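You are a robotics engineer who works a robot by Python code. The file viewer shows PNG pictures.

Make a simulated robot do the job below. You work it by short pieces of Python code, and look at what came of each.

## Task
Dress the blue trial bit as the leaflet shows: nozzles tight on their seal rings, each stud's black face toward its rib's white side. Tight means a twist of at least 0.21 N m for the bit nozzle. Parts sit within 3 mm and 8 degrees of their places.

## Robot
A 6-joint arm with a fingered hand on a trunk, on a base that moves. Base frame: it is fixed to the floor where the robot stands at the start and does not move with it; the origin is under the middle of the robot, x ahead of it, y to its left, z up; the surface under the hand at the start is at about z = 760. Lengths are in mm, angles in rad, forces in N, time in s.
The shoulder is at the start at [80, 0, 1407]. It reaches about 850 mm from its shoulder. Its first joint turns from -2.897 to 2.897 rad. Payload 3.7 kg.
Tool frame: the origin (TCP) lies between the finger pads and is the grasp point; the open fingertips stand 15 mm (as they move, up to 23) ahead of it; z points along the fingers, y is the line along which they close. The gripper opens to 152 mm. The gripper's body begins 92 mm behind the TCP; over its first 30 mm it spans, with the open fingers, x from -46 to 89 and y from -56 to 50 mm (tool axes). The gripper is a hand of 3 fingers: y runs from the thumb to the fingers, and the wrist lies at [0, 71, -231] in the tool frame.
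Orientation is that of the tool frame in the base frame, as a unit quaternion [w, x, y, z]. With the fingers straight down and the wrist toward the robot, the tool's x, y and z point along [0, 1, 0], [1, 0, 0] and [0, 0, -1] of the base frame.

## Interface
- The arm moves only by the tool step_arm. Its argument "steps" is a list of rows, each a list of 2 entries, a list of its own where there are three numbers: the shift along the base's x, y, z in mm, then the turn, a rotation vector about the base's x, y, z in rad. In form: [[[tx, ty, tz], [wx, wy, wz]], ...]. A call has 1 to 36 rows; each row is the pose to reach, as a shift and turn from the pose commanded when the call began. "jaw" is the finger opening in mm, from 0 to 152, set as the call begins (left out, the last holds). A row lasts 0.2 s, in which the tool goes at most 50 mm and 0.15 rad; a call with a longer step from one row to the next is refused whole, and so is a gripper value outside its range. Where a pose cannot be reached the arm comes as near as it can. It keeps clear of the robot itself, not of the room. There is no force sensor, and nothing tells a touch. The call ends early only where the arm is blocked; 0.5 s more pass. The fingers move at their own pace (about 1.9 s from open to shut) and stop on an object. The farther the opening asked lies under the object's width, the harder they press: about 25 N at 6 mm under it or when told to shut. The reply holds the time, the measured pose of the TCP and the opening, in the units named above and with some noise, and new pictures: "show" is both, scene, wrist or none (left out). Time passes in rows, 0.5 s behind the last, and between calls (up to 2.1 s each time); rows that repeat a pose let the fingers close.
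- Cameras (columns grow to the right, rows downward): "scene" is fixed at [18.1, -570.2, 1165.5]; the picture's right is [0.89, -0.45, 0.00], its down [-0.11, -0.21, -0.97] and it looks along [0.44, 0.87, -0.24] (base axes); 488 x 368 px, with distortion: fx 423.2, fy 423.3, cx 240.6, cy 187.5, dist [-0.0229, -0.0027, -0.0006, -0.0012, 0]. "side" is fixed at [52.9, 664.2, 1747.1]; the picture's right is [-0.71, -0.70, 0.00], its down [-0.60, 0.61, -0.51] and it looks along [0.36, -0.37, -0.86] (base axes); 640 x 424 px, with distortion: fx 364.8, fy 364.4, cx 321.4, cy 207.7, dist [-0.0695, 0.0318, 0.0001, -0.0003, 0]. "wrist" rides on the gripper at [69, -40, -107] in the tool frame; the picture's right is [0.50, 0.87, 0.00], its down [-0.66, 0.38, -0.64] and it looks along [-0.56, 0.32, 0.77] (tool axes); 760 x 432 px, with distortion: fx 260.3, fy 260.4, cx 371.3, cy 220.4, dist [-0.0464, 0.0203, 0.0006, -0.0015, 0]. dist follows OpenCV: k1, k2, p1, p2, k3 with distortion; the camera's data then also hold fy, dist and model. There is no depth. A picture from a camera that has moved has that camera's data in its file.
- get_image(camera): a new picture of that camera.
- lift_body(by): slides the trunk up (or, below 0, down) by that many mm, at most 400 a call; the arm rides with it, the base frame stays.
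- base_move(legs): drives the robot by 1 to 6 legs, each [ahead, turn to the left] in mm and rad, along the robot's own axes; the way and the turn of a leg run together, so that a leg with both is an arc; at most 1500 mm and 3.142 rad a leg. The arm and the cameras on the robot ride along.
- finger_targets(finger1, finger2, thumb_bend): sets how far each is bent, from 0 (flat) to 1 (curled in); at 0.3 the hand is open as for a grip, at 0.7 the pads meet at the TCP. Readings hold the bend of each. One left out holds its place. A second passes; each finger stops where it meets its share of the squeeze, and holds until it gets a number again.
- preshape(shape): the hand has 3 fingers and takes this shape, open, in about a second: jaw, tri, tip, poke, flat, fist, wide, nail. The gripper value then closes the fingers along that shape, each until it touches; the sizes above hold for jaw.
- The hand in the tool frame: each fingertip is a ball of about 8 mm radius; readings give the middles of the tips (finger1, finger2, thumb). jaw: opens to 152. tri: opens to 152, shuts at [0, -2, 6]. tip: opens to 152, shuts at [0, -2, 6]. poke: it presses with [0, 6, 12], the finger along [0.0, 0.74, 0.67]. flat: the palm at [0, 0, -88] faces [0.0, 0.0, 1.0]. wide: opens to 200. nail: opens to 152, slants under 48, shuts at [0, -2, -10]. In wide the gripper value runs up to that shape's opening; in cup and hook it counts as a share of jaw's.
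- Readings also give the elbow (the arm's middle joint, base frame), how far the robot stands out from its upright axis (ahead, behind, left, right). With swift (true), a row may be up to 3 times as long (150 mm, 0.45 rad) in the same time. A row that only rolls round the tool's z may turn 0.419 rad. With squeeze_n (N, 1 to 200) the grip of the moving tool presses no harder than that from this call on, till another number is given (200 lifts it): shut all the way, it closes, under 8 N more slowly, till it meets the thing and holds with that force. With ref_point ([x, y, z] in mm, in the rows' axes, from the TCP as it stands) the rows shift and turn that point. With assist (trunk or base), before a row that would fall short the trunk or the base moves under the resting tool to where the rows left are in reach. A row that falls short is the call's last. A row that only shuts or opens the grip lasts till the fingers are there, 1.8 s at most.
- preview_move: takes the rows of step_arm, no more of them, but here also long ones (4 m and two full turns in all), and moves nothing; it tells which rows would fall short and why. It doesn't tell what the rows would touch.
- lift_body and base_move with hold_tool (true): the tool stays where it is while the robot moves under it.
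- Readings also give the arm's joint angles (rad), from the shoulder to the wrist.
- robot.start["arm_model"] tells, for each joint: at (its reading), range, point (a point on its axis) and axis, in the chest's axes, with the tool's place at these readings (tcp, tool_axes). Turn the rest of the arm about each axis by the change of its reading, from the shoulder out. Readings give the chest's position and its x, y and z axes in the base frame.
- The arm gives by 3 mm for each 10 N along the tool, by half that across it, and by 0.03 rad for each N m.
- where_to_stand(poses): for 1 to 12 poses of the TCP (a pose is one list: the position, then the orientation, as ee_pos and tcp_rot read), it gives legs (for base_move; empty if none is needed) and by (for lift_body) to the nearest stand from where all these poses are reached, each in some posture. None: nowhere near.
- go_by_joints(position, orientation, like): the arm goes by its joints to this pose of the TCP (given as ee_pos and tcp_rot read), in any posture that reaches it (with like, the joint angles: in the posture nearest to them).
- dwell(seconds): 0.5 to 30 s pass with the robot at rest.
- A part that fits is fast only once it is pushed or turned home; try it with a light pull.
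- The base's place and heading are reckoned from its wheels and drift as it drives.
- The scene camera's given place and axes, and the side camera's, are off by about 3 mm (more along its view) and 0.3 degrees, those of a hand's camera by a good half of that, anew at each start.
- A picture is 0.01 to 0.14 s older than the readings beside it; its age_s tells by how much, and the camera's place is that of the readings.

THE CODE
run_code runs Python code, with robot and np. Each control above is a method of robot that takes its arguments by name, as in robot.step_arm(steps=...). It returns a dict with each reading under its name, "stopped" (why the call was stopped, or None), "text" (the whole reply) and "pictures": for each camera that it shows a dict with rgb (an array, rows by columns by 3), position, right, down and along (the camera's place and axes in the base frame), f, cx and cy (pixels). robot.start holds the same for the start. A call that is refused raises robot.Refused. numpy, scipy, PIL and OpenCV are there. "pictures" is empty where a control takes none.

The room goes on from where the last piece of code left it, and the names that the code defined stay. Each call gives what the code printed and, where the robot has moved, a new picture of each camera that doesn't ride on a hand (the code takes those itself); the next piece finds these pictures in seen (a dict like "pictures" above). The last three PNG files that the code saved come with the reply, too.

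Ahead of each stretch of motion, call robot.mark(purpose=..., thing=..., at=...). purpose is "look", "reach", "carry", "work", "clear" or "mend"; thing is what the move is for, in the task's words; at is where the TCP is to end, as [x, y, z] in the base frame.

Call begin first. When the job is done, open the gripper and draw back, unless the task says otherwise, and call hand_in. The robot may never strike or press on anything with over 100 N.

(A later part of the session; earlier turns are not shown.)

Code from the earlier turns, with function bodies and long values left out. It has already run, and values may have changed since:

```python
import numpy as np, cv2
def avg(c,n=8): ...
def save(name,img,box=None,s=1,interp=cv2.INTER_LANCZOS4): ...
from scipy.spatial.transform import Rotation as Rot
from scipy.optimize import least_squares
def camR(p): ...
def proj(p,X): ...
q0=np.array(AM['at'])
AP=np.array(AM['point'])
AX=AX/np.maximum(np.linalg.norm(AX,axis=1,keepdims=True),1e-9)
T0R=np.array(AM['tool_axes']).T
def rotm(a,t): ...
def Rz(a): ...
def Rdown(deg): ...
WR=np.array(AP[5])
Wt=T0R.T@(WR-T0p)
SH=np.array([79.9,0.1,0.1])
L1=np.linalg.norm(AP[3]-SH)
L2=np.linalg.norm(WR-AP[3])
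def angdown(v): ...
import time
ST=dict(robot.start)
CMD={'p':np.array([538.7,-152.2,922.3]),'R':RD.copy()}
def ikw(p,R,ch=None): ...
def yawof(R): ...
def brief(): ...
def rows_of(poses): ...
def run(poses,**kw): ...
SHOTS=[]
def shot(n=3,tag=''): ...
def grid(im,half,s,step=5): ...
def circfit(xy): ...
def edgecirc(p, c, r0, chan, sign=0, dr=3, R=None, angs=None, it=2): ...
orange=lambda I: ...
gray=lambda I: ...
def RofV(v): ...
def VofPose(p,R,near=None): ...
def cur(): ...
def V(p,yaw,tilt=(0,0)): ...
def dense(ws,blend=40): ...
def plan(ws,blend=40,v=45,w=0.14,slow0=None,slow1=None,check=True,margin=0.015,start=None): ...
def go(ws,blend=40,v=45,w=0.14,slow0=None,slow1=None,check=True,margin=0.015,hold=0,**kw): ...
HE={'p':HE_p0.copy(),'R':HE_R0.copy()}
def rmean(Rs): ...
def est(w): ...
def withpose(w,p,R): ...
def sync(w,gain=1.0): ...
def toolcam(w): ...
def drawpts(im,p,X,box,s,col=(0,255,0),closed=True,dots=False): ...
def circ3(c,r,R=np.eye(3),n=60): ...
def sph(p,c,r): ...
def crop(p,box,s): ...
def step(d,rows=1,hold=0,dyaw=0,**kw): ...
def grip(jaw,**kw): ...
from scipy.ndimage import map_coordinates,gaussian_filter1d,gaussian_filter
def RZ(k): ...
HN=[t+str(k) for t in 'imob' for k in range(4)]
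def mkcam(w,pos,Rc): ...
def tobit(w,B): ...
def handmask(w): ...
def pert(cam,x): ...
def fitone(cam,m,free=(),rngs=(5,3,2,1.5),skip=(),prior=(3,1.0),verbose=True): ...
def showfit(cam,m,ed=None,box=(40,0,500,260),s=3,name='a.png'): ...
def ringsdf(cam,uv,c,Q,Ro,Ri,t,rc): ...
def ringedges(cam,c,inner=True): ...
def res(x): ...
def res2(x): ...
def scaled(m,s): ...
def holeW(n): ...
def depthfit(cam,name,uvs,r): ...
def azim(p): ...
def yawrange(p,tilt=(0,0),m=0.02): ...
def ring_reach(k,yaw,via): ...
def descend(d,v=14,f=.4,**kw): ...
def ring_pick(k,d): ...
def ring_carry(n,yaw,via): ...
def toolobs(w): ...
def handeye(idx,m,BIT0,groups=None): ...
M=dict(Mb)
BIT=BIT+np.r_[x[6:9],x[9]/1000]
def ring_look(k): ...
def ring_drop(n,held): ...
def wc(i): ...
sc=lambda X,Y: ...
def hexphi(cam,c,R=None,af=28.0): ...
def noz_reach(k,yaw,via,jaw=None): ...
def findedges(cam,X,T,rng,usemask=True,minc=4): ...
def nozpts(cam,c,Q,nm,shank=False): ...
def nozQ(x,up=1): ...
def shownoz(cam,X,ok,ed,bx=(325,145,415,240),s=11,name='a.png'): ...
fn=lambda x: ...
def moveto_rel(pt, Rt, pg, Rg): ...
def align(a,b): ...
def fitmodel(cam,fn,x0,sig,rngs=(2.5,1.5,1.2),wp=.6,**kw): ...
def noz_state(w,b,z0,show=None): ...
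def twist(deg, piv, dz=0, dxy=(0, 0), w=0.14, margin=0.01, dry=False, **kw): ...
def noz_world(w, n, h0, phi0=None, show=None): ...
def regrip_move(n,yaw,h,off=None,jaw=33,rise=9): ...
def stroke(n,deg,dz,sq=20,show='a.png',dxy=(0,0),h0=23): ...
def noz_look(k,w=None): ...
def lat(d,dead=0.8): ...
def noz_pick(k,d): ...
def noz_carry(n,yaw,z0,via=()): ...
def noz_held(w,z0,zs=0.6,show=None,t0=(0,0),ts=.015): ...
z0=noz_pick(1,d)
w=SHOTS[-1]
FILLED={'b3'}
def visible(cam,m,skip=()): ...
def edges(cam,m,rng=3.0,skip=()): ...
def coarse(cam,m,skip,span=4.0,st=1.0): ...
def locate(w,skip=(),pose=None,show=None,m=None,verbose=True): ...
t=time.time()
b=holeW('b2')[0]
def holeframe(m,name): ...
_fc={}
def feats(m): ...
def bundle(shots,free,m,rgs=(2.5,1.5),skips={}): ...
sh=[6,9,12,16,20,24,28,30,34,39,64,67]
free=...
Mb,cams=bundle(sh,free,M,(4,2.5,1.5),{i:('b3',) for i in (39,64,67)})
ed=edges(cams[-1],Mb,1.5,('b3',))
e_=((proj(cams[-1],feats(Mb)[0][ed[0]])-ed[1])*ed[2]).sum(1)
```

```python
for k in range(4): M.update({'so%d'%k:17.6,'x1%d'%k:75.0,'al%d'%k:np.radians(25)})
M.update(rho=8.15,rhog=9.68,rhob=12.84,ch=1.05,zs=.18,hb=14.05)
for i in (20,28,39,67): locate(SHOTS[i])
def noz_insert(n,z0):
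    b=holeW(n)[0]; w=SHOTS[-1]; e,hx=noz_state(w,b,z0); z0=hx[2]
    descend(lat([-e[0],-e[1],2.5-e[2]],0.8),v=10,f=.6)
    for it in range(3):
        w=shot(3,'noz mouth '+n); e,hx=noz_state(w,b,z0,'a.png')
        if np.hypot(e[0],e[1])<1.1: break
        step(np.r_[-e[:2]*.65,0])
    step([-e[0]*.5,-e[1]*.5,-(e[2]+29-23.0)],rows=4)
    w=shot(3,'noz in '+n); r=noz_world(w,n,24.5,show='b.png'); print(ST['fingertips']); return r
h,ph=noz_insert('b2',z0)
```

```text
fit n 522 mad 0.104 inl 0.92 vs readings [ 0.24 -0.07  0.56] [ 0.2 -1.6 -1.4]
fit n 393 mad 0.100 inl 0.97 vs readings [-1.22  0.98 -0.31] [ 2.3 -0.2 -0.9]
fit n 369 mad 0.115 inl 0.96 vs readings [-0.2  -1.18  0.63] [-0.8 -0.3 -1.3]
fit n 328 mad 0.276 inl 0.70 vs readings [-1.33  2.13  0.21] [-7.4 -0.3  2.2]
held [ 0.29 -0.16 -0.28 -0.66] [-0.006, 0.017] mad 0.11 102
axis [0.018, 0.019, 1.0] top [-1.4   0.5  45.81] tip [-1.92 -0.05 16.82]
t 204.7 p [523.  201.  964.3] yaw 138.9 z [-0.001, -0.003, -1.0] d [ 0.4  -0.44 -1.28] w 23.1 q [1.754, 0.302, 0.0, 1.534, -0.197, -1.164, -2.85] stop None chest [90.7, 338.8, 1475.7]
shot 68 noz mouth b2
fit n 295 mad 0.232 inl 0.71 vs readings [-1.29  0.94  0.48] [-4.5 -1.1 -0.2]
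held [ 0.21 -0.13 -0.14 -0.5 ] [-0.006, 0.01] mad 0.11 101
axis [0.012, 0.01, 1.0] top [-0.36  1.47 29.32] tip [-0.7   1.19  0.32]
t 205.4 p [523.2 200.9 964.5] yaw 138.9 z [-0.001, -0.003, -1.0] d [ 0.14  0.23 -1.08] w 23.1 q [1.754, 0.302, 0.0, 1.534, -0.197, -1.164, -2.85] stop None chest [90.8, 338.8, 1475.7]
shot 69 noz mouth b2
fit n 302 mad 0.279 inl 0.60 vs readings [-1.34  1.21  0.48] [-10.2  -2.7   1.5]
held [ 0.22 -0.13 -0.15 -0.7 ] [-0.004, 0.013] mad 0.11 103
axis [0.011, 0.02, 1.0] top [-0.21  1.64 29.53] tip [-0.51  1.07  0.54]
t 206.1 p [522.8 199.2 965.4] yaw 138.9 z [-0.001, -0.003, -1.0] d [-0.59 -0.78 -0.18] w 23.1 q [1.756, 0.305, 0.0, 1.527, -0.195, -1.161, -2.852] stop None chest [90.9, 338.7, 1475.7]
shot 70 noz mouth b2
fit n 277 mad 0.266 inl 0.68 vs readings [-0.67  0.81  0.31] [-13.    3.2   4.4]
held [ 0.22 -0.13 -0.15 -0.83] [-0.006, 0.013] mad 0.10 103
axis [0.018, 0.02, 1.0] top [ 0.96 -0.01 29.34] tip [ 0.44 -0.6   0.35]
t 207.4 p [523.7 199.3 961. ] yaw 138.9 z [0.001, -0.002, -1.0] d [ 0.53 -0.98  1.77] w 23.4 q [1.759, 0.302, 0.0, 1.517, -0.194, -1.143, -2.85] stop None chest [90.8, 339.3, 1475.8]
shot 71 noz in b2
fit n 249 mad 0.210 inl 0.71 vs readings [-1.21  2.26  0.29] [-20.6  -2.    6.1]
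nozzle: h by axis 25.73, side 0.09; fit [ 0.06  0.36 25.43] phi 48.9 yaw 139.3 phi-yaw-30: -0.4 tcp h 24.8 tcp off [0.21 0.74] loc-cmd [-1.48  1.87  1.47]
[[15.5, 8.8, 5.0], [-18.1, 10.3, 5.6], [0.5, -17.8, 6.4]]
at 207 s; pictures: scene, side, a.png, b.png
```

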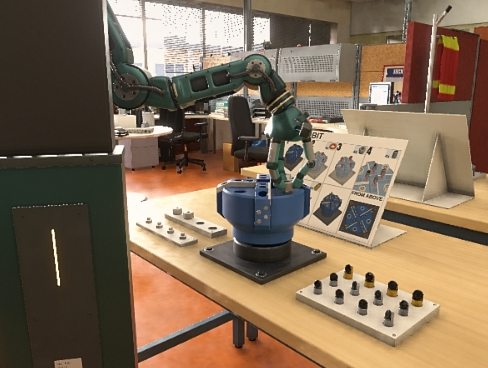

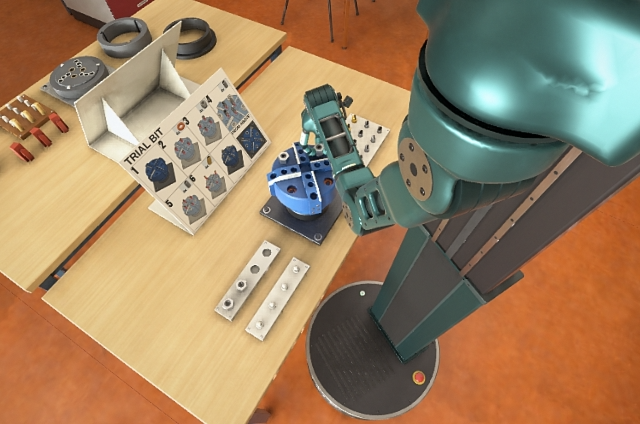

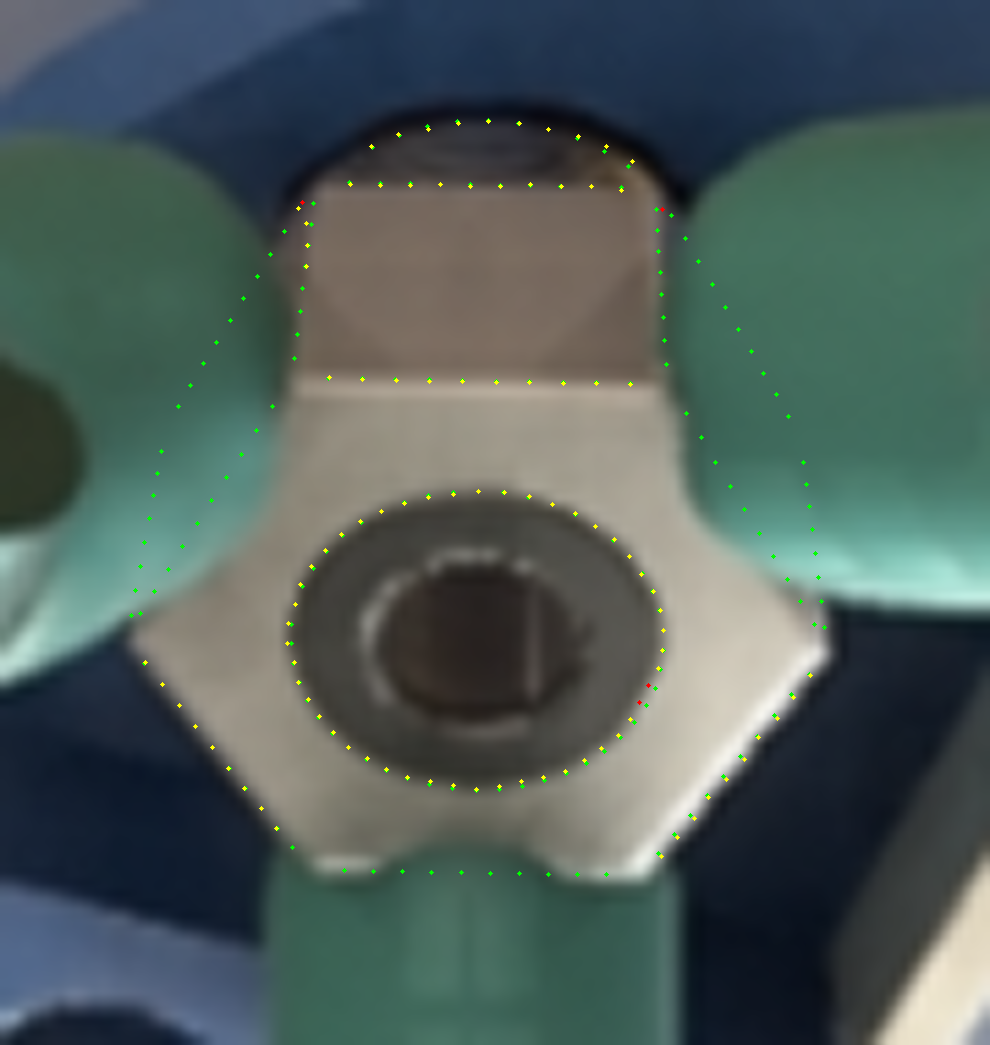

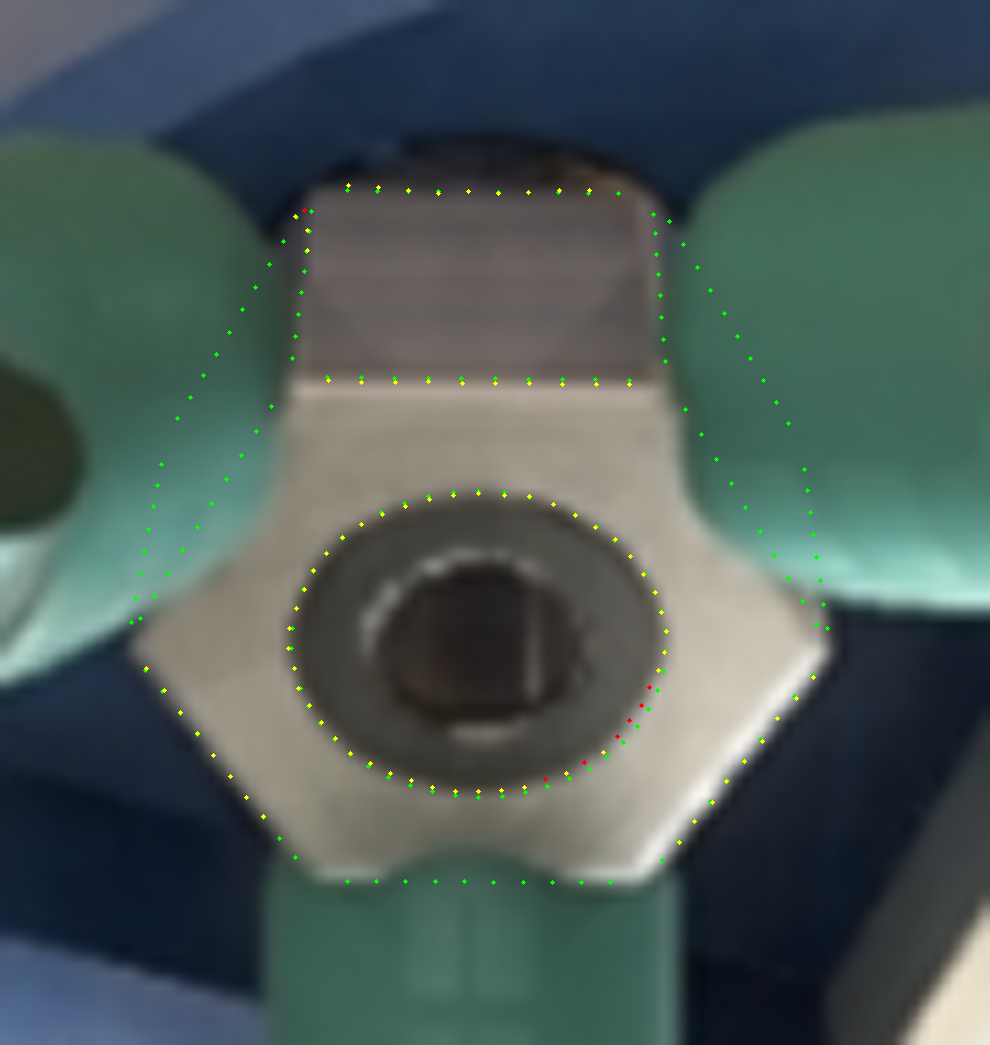

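```python
def fitone(cam,m,free=(),rngs=(5,3,2,1.5),skip=(),prior=(3,1.0),verbose=True,ref=None):
    cam0=cam; x=np.zeros(6); Xall,N,ids=feats(m); ish=np.array([i[0] in 'imob' for i in ids])
    if 'mask' not in cam: cam['mask']=handmask(cam)
    I=cv2.blur(cam['rgb'].astype(np.float32).mean(2),(3,3))
    for rg in rngs:
        idx,pt,n=edges(pert(cam0,x),m,rg,skip); X=Xall[idx]; sc=max(.25,rg/5)
        o=np.clip(np.round(pt+4*n).astype(int),0,[759,431]); wt=np.where(ish[idx]&(I[o[:,1],o[:,0]]>135),.35,1.)
        E=lambda x:((proj(pert(cam0,x),X)-pt)*n).sum(1)
        def res(x):
            e=E(x); return np.r_[wt*np.sign(e)*sc*np.sqrt(np.log1p((e/sc)**2)),.7*x[:3]/prior[0],.7*x[3:6]/prior[1]]
        x=least_squares(res,x).x
    e=E(x); k=wt>.5
    return pert(cam0,x),m,(idx[k],pt[k],n[k],e[k])
for i in (20,28,39,67,68,69,70,71): print(locate(SHOTS[i])[0])
noz_world(SHOTS[71],'b2',24.5)
```

```text
fit n 496 mad 0.103 inl 0.92 vs readings [ 0.25 -0.07  0.56] [ 0.1 -1.4 -1.4]
[520.98 199.45 970.01]
fit n 372 mad 0.101 inl 0.97 vs readings [-1.21  1.01 -0.36] [ 1.4  0.  -0.8]
[570.75 289.3  971.83]
fit n 338 mad 0.119 inl 0.96 vs readings [-0.2  -1.19  0.63] [-0.5  0.1 -1.3]
[571.94 287.56 960.06]
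fit n 195 mad 0.121 inl 0.88 vs readings [-1.38  1.8   0.02] [-0.4 -0.2  0.3]
[520.1  201.91 981.23]
fit n 184 mad 0.180 inl 0.88 vs readings [-1.28  0.86  0.37] [-0.8  0.1 -0.6]
[521.17 203.05 964.96]
fit n 188 mad 0.147 inl 0.86 vs readings [-1.35  0.93  0.23] [-0.3 -0.5 -0.2]
[521.31 203.02 965.02]
fit n 178 mad 0.173 inl 0.85 vs readings [-0.99  0.53 -0.14] [-1.7 -0.   0. ]
[522.17 201.37 964.64]
fit n 155 mad 0.115 inl 0.92 vs readings [-1.38  1.72 -0.2 ] [-0.9 -0.8  0.2]
[521.51 201.61 960.21]
nozzle: h by axis 24.47, side 0.02; fit [-0.04  0.06 24.54] phi 48.2 yaw 138.9 phi-yaw-30: -0.8 tcp h 24.3 tcp off [0.04 0.2 ] loc-cmd [-1.65  1.33  0.98]
at 207 s; pictures: none, as the robot has not moved
```

```python
b=holeW('b2')[0]; print(azim(b),ST['chest position'])
for hh in (20,23,26,30,33): print(hh,yawrange(b+[1,-1,hh],m=.005))
for y in (19,25,30,40): print(y,[ikw(b+[1,-1,hh],Rdown(y)) for hh in (23,32)])
```

```text
(np.float64(-27.6609841039309), np.float64(463.6273590394252)) [90.8, 339.3, 1475.8]
20 [[-180, -42], [-12, 144], [160, 318], [348, 360]]
23 [[-180, -68], [-52, -34], [-22, -4], [12, 144], [160, 292], [308, 326], [338, 356]]
26 [[-180, -76], [-38, -18], [20, 144], [160, 284], [322, 342]]
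30 [[-180, -80], [24, 144], [160, 280]]
33 [[-180, -82], [28, 144], [160, 278]]
19 [array([ 1.7 ,  0.75,  0.  ,  0.71, -0.48, -1.99, -0.79]), array([ 1.7 ,  0.74,  0.  ,  0.77, -0.49, -2.03, -0.82])]
25 [array([ 1.69,  0.72,  0.  ,  0.77, -0.53, -1.97, -0.9 ]), array([ 1.69,  0.72,  0.  ,  0.83, -0.54, -2.01, -0.92])]
30 [array([ 1.68,  0.7 ,  0.  ,  0.82, -0.57, -1.95, -0.99]), array([ 1.68,  0.69,  0.  ,  0.87, -0.58, -1.98, -1.01])]
40 [array([ 1.67,  0.65,  0.  ,  0.92, -0.63, -1.89, -1.15]), array([ 1.67,  0.65,  0.  ,  0.96, -0.64, -1.93, -1.18])]
at 207 s; pictures: none, as the robot has not moved
```

```python
import io,contextlib
def quiet(f,*a,**k):
    with contextlib.redirect_stdout(io.StringIO()) as s:
        try: return f(*a,**k)
        except Exception:
            import sys; sys.__stdout__.write(s.getvalue()); err=s.getvalue(); ex=sys.exc_info()[1]
    print(err); raise ex
def regrip_move(n,yaw,h,off=None,jaw=33,rise=8,r0=11):
    b=holeW(n)[0]; c=cur(); off=np.zeros(3) if off is None else np.array(off,float)
    tg=b+[0,0,h]-off; up=max(c[2],tg[2])+rise
    a=c.copy(); a[2]=up; a[:2]=.7*c[:2]+.3*tg[:2]; a[3]=c[3]+r0
    e=V([tg[0],tg[1],up],yaw-3)
    poses,end=plan([a,e,V(tg,yaw)],blend=[6,4],v=12,w=.147,margin=.003)
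    run([(CMD['p'].copy(),CMD['R'].copy())]+poses,jaw=jaw); CMD['yaw']=end[3]; brief()
SC={}
def obs(n,h0,tag,show=None):
    w=shot(2,tag); locate(w); h,ph=noz_world(w,n,h0,show=show); pt,Rt=w['loc']; b=holeW(n)[0]
    return dict(h=h,ph=ph,y=yawof(Rt),ym=yawof(est(w)[1]),cy=cur()[3],off=pt-CMD['p'],tcp=pt-b,piv=Rt.T@(b+[0,0,22]-pt),q=w['q'])
def wrap(a,p=60): return (a+p/2)%p-p/2
def cycle(n,ytop,deg=120,show=None):
    S=SC[n]; hexp=S['h0']-S['turn']/240
    yaw=ytop+wrap(S['ph']+30-ytop); yaw=float(np.clip(yaw,ytop-8,ytop))
    off=np.mean(S['off0'][-3:],0)
    quiet(regrip_move,n,yaw,max(21.3,hexp+0.3),off); o1=quiet(obs,n,hexp,'regrip '+n); S['off0'].append(o1['off']); S['hs'].append(o1['h']+S['turn']/240)
    quiet(grip,0,squeeze_n=20)
    dxy=-(np.mean(S['off1'][-3:],0)-np.mean(S['off0'][-3:],0))[:2]*min(1,deg/120)
    quiet(twist,deg,o1['piv'],dz=-.3*deg/120 if o1['tcp'][2]>21.5 else 0.2,dxy=dxy,w=.147,margin=.003)
    o2=quiet(obs,n,hexp-deg/240,'stroke '+n,show)
    if deg>90: S['off1'].append(o2['off'])
    lag=wrap((o2['ph']-o2['y'])-(o1['ph']-o1['y'])); wind=wrap(o2['ym']-o2['cy'],360)-wrap(o1['ym']-o1['cy'],360)
    S['turn']+=deg-wind-(lag if lag>2.5 else 0); S['ph']=o2['ph']; S['last']=(o1,o2)
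    print('turn %d  h %.2f -> %.2f  phase %.1f lag %.1f wind %.2f  tcp %s %s q %.2f %.2f'%(S['turn'],o1['h'],o2['h'],wrap(o1['ph']-o1['y']-30),lag,wind,o1['tcp'],o2['tcp'],o1['q'],o2['q']))
    return lag,wind,o1,o2
def first_stroke(n,deg):
    w=SHOTS[-1]; pt,Rt=w['loc']; b=holeW(n)[0]; FILLED.add(n); off=pt-CMD['p']
    robot.mark(purpose='work',thing='bit nozzle',at=[float(x) for x in b+[0,0,21]])
    twist(deg,Rt.T@(b+[0,0,22]-pt),dz=-0.3,dxy=off[:2]*.6,w=.147,margin=.003); o=obs(n,24,'stroke '+n,'a.png')
    SC[n]=dict(h0=24.45,turn=deg,ph=o['ph'],off0=[off*[1,1,0]],off1=[o['off']*[1,1,0]],hs=[])
first_stroke('b2',117)
for it in range(3):
    lag,wind,o1,o2=cycle('b2',142.5,show='a.png')
    if lag>3 or abs(SC['b2']['hs'][-1]-24.45)>.4: break
```

```text
t 211.1 p [521.9 200.7 961.3] yaw 21.9 z [-0.009, 0.001, -1.0] d [-0.39 -0.06  2.37] w 23.5 q [1.693, 0.749, 0.0, 0.723, -0.506, -1.977, -0.843] stop None chest [91.6, 339.7, 1477.7]
shot 72 stroke b2
fit n 333 mad 0.106 inl 0.96 vs readings [-0.22 -1.13 -1.2 ] [-0.7  0.1 -1.5]
nozzle: h by axis 24.08, side 0.08; fit [ 0.12 -0.21 23.85] phi 52.0 yaw 21.8 phi-yaw-30: 0.2 tcp h 23.8 tcp off [ 0.11 -0.64] loc-cmd [-0.7   0.02  0.77]
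turn 236  h 23.96 -> 23.65  phase -0.3 lag 1.6 wind 0.26  tcp [-0.13 -0.39 23.65] [ 0.38  0.62 22.42] q 0.97 0.96

Traceback (most recent call last):
  File "code69", line 14, in regrip_move
    poses,end=plan([a,e,V(tg,yaw)],blend=[6,4],v=12,w=.147,margin=.003)
              ~~~~^^^^^^^^^^^^^^^^^^^^^^^^^^^^^^^^^^^^^^^^^^^^^^^^^^^^^
  File "code12", line 33, in plan
    q=ikw(p,R)
  File "code8", line 13, in ikw
    c,M=ch or chest(); return ika(M.T@(np.array(p)-c),M.T@R)
                              ~~~^^^^^^^^^^^^^^^^^^^^^^^^^^^
  File "code5", line 14, in ika
    q[1]=angdown(w)-np.arctan2(L2*np.sin(b),L1+L2*np.cos(b))-o1
         ~~~~~~~~~~~~~~~~~~~~~~~~~~~~~~~~~~~~~~~~~~~~~~~~~~~^~~
TypeError: unsupported operand type(s) for -: 'float' and 'dict'
at 221 s; pictures: scene, side, a.png
```

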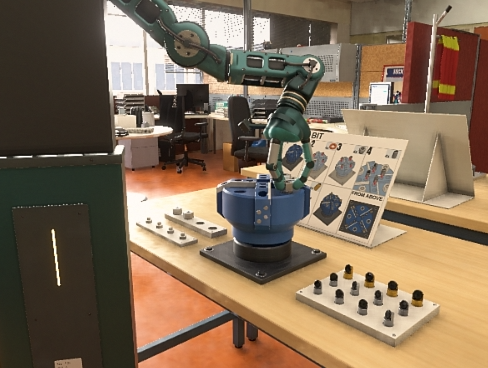

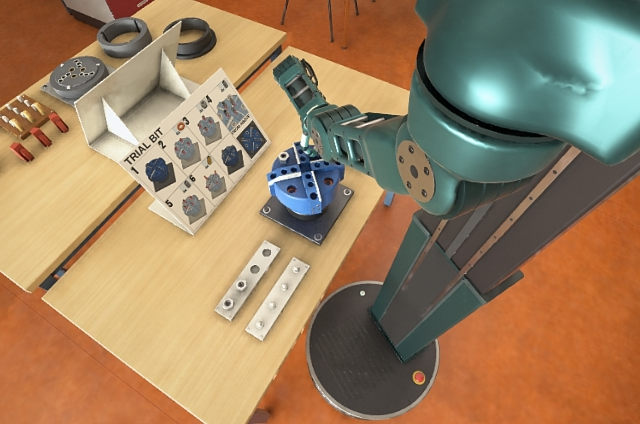

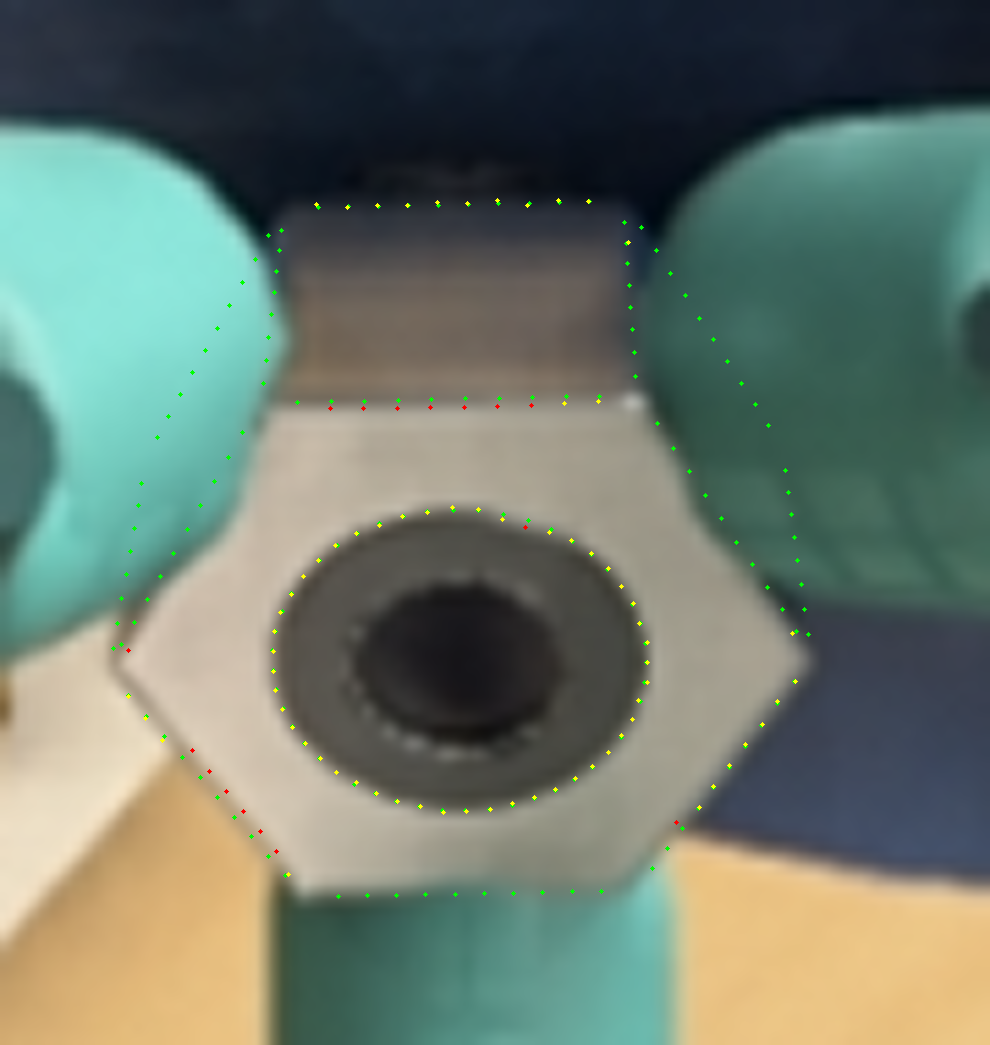

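```python
K_O1=angdown(AP[3]-SH)-q0[1]; K_O3=angdown(WR-AP[3])-angdown(AP[3]-SH)-q0[3]
def ika(p,R,flip=False):
    w=p+R@Wt-SH; d=np.linalg.norm(w)
    c=(d*d-L1*L1-L2*L2)/(2*L1*L2)
    if abs(c)>1: return None
    b=np.arccos(c); q=np.zeros(7)
    q[0]=-np.arctan2(w[1],w[0]); q[3]=b-K_O3
    q[1]=angdown(w)-np.arctan2(L2*np.sin(b),L1+L2*np.cos(b))-K_O1
    R3=rotm(AX[0],q[0]-q0[0])@rotm(AX[1],q[1]-q0[1])@rotm(AX[3],q[3]-q0[3])
    Mx=R3.T@R@T0R.T; a6=Mx@AX[6]
    q[5]=-np.arccos(np.clip(a6@AX[4],-1,1))*(-1 if flip else 1)
    v=rotm(AX[5],q[5]-q0[5])@AX[6]
    pr=lambda x,a:x-a*(x@a)
    sang=lambda x,y,a:np.arctan2(np.cross(pr(x,a),pr(y,a))@a,pr(x,a)@pr(y,a))
    d4=sang(v,a6,AX[4]); q[4]=(q0[4]+d4+np.pi)%(2*np.pi)-np.pi
    N=(rotm(AX[4],d4)@rotm(AX[5],q[5]-q0[5])).T@Mx
    e=np.array([0,1.,0]); q[6]=(q0[6]+sang(e,N@e,AX[6])+np.pi)%(2*np.pi)-np.pi
    return q
print(ikw(CMD['p'],CMD['R']),ST['joint angles'])
def rundown(n,ytop,upto,deg=120):
    S=SC[n]
    while S['turn']+deg<=upto:
        lag,wind,a,b_=cycle(n,ytop,deg,show='a.png')
        if lag>3.2 or wind>.6 or abs(S['hs'][-1]-24.45)>.45: print('check'); break
    print('h0',np.round(S['hs'],2))
rundown('b2',142.5,1330)
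```

```text
[ 1.69  0.72  0.    0.78 -0.51 -1.99 -0.85] [1.693, 0.731, 0.0, 0.757, -0.506, -1.984, -0.853]
turn 356  h 23.55 -> 23.11  phase -0.2 lag 2.3 wind -0.10  tcp [-0.12  0.08 22.83] [ 0.06 -0.64 22.51] q 0.97 0.95
turn 476  h 23.02 -> 22.62  phase 0.7 lag 1.0 wind 0.27  tcp [-1.34 -0.19 24.43] [ 0.13  1.03 23.2 ] q 0.95 0.96
turn 596  h 22.54 -> 22.06  phase 1.4 lag 0.5 wind 0.24  tcp [-0.95 -0.7  23.22] [ 0.13  0.71 22.31] q 0.97 0.96
turn 716  h 22.05 -> 21.59  phase 1.3 lag 0.9 wind -0.05  tcp [ 0.54  0.09 22.62] [-0.45 -0.65 21.44] q 0.96 0.96
turn 836  h 21.54 -> 21.12  phase 1.5 lag 1.2 wind -0.08  tcp [ 0.83  0.5  22.19] [-0.01 -1.35 21.07] q 0.97 0.96
turn 956  h 21.14 -> 20.58  phase 1.9 lag -0.1 wind -0.18  tcp [ 0.    0.69 21.24] [ 1.06 -0.41 20.18] q 0.95 0.97
turn 1076  h 20.62 -> 20.04  phase 1.7 lag 0.9 wind 0.13  tcp [-0.85 -1.22 21.1 ] [ 0.06  0.83 20.4 ] q 0.95 0.96
turn 1196  h 20.09 -> 19.59  phase 2.1 lag 0.6 wind 0.37  tcp [ 1.36 -0.99 21.84] [-1.36 -0.63 20.64] q 0.95 0.98
turn 1316  h 19.54 -> 19.11  phase 2.5 lag 0.8 wind -0.12  tcp [-0.04  0.5  21.86] [ 0.76 -0.2  20.35] q 0.96 0.96
h0 [24.45 24.53 24.51 24.52 24.54 24.52 24.63 24.61 24.57 24.53]
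at 307 s; pictures: scene, side, a.png
```

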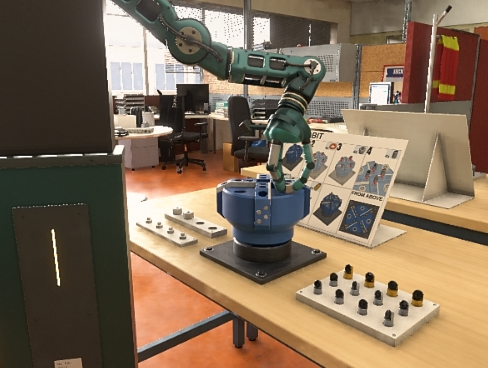

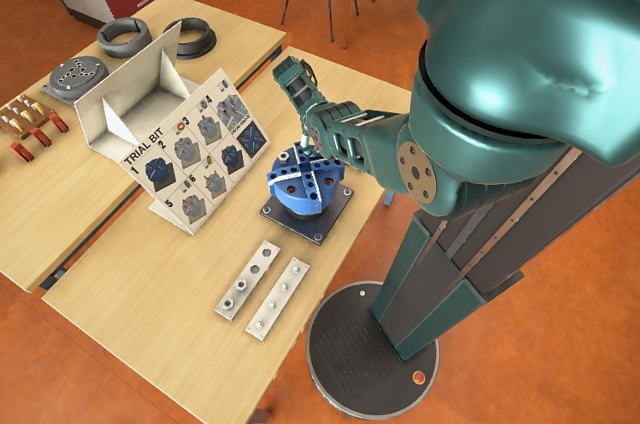

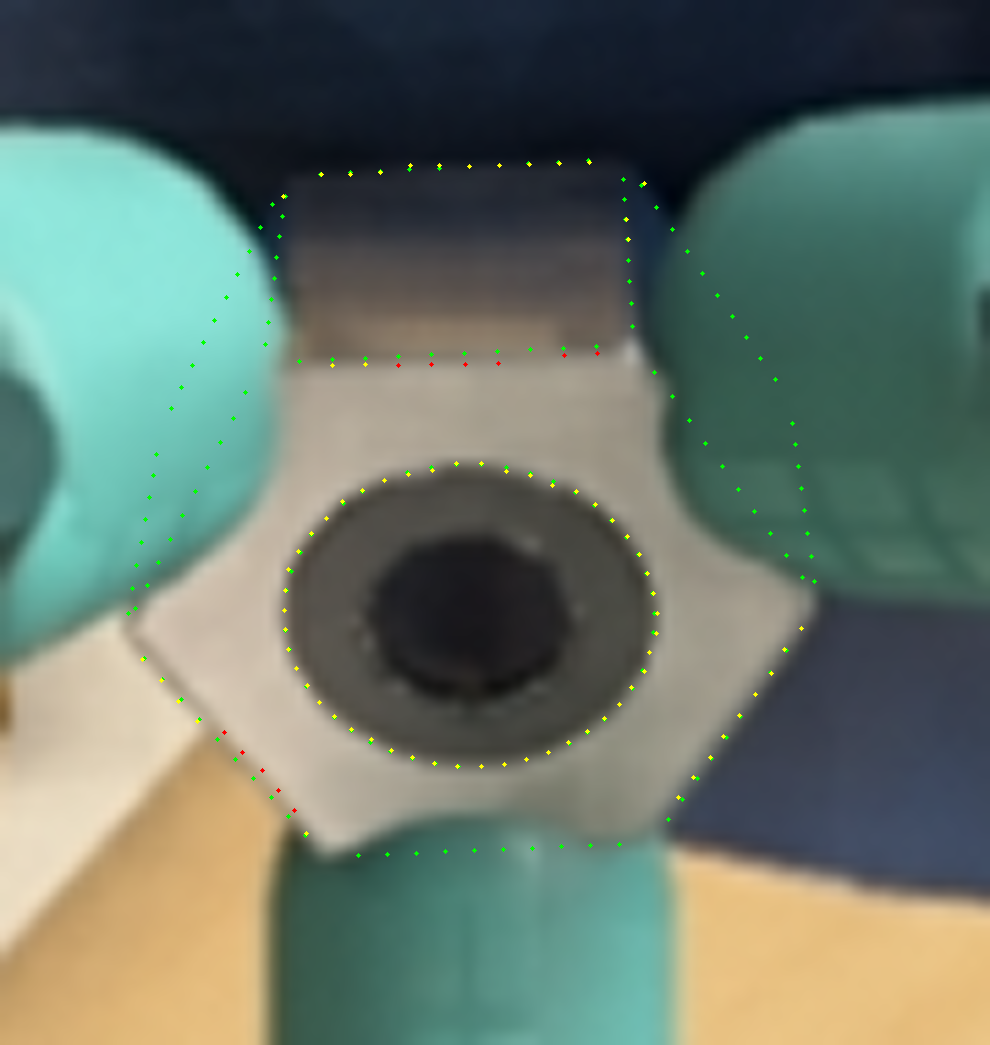

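```python
def tighten(n,goal=1.15,stepdeg=14,maxn=3):
    S=SC[n]; a,b_=S['last']
    for it in range(maxn):
        lag=wrap((b_['ph']-b_['y'])-(a['ph']-a['y'])); wind=wrap(b_['ym']-b_['cy'],360)
        print('  state: lag %.1f wind %.2f h %.2f ph %.1f yaw %.1f'%(lag,wind,b_['h'],b_['ph'],b_['cy']))
        if wind>=goal and lag>5.5: return True
        try: twist(stepdeg,b_['piv'],dry=True,margin=.003)
        except AssertionError as ex: print('no room',ex); return False
        quiet(twist,stepdeg,b_['piv'],w=.1,margin=.003); p0=b_['ph']; b_=quiet(obs,n,18.5,'tight '+n,'a.png'); S['last']=(a,b_)
        S['turn']+=wrap(p0-b_['ph']); S['ph']=b_['ph']; print('  nozzle went',round(wrap(p0-b_['ph']),1),'turn',round(S['turn']))
    lag=wrap((b_['ph']-b_['y'])-(a['ph']-a['y'])); wind=wrap(b_['ym']-b_['cy'],360)
    print('  state: lag %.1f wind %.2f h %.2f ph %.1f yaw %.1f'%(lag,wind,b_['h'],b_['ph'],b_['cy'])); return wind>=goal and lag>5.5
cycle('b2',143,122,show='a.png')
print(tighten('b2'))
```

```text
turn 1434  h 19.10 -> 18.73  phase 2.2 lag 3.4 wind 0.81  tcp [-0.38 -0.24 21.39] [-0.03  0.34 20.38] q 0.92 0.96
  state: lag 3.4 wind 0.68 h 18.73 ph 57.2 yaw 21.0
no room ('limit', np.float64(8.679169182573409), array([ 1.71,  0.8 ,  0.  ,  0.62, -0.38, -2.01, -0.6 ]))
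False
at 316 s; pictures: scene, side, a.png
```

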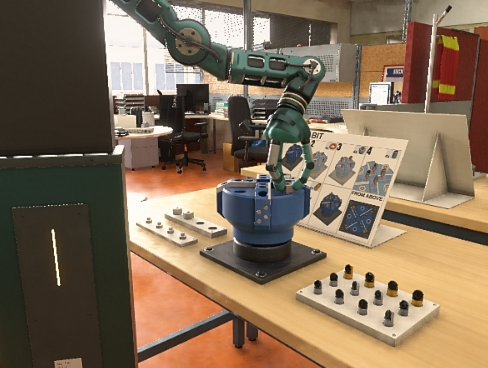

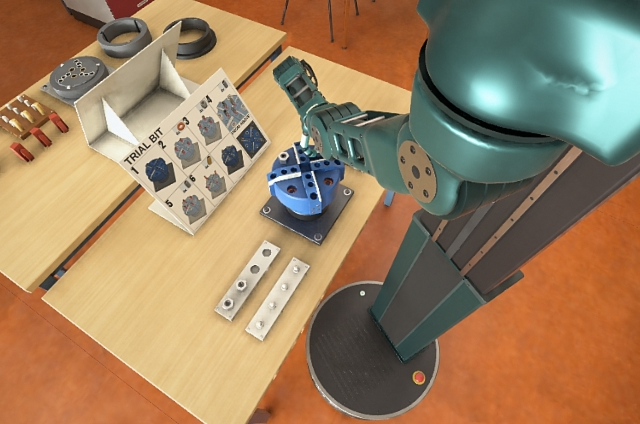

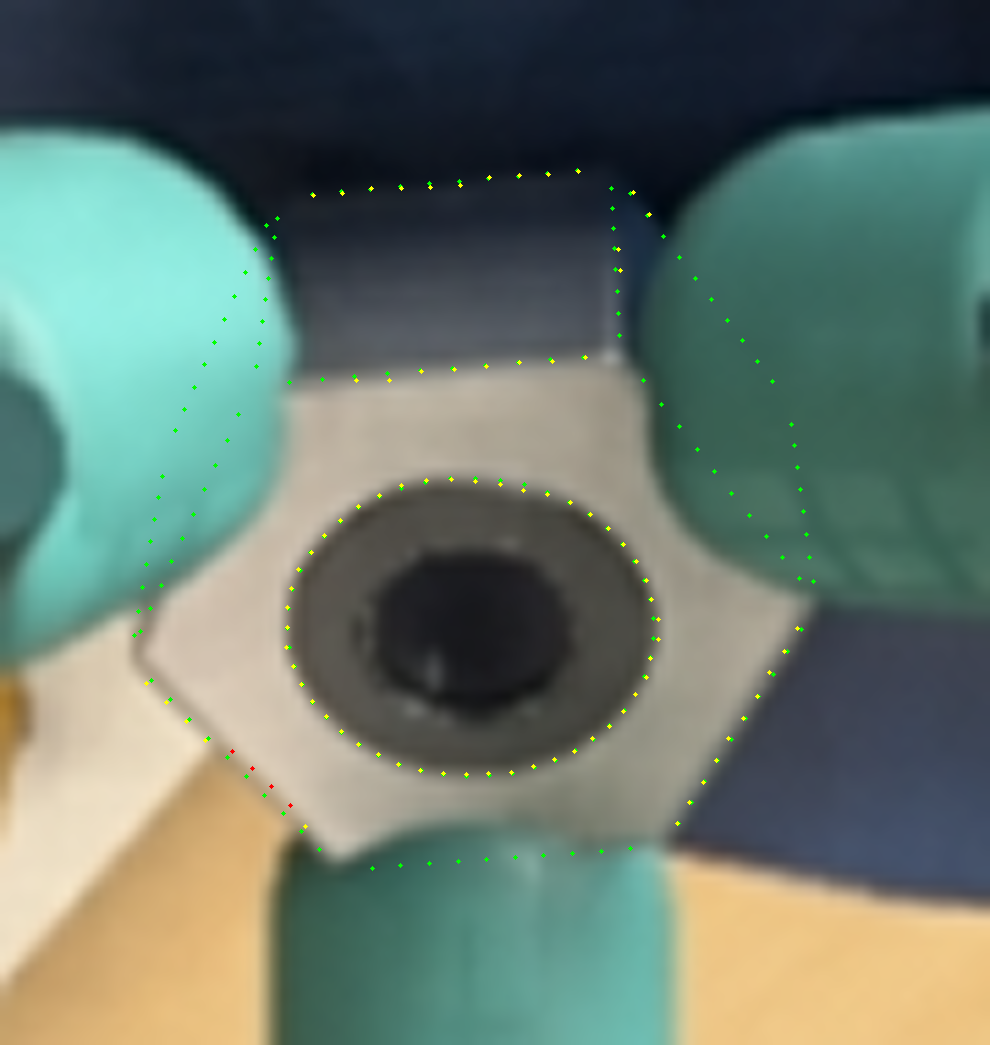

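```python
cycle('b2',143,33,show='a.png')
print(tighten('b2'))
```

```text
turn 1459  h 18.71 -> 18.64  phase 4.8 lag 6.2 wind 0.98  tcp [-1.04  0.7  20.02] [-0.17  1.09 19.81] q 0.94 0.93
  state: lag 6.2 wind 0.99 h 18.64 ph 31.9 yaw 110.0
  nozzle went 12.0 turn 1472
  state: lag 8.0 wind 1.14 h 18.62 ph 19.9 yaw 96.0
  nozzle went 9.8 turn 1482
  state: lag 11.5 wind 1.84 h 18.64 ph 10.0 yaw 82.0
True
at 326 s; pictures: scene, side, a.png
```

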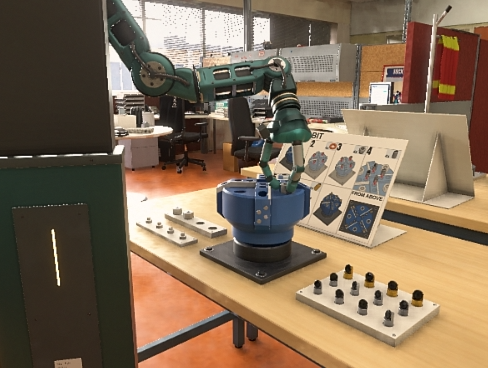

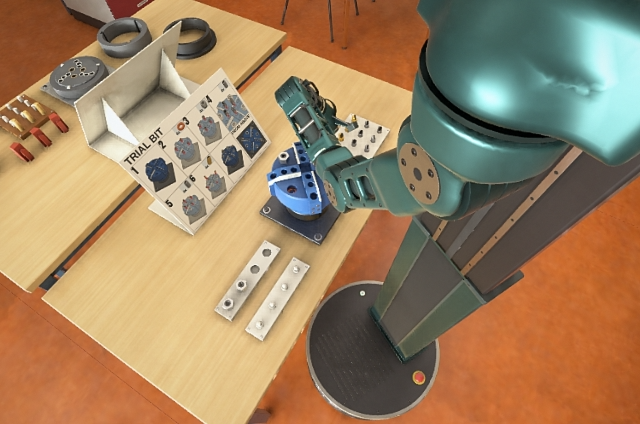

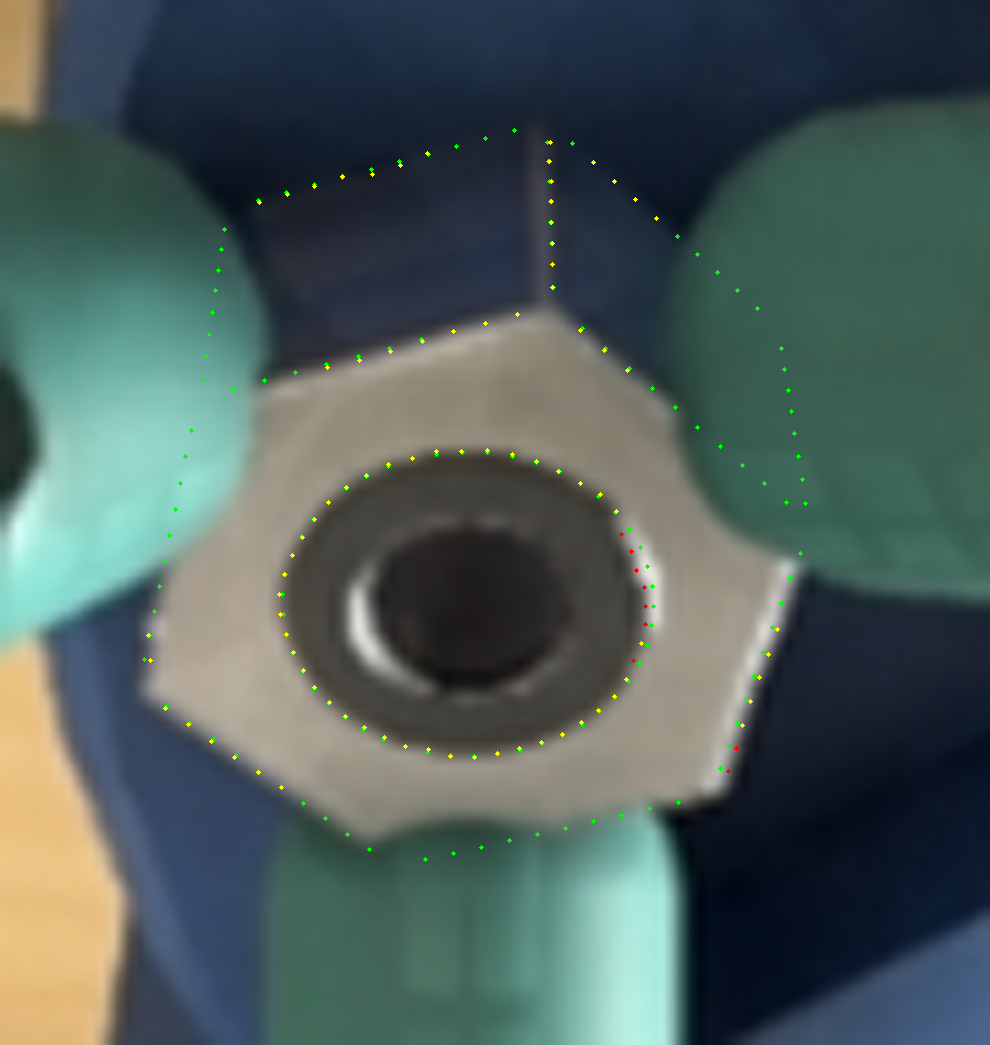

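```python
robot.mark(purpose='clear',thing='bit nozzle',at=[521,201,1005])
print(ST['fingertips'],SHOTS[-1]['loc'][0]-holeW('b2')[0])
grip(32)
o=obs('b2',18.5,'released b2'); print(o)
save('a.png',SHOTS[-1]['rgb'],(250,100,520,300),5)
Sn=avg('scene',6); save('b.png',Sn['rgb'],(250,150,320,200),16)
```

```text
[[16.2, 10.2, 5.9], [-17.1, 10.1, 5.2], [0.1, -19.8, 4.7]] [ 1.11  0.81 19.97]
t 327.6 p [524.  200.3 957.8] yaw 82.1 z [-0.004, -0.002, -1.0] d [ 0.2  -1.73  1.26] w 31.4 q [1.648, 0.466, 0.0, 1.239, -0.686, -1.555, -1.806] stop None chest [90.4, 337.6, 1477.3]
tips [[20.3, 11.0, 6.2], [-19.8, 11.8, 6.3], [-0.4, -21.2, 5.5]] [0.63, 0.62, 0.62]
shot 99 released b2
fit n 325 mad 0.103 inl 0.98 vs readings [-0.05  0.62 -0.53] [-0.3 -0.1 -1.4]
nozzle: h by axis 18.62, side 0.15; fit [ 0.16  0.02 18.52] phi 11.1 yaw 82.0 phi-yaw-30: 19.2 tcp h 20.7 tcp off [1.78 0.3 ] loc-cmd [-0.54 -0.32  0.02]
{'h': np.float64(18.62284875699561), 'ph': np.float64(11.1150918128702), 'y': np.float64(81.96245088393603), 'ym': np.float64(82.0454389068058), 'cy': np.float64(82.0), 'off': array([-0.54, -0.32,  0.02]), 'tcp': array([ 1.78,  0.3 , 20.66]), 'piv': array([ 1.73, -0.55, -1.34]), 'q': 0.9784615384615385}
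at 328 s; pictures: scene, side, a.png, b.png
```

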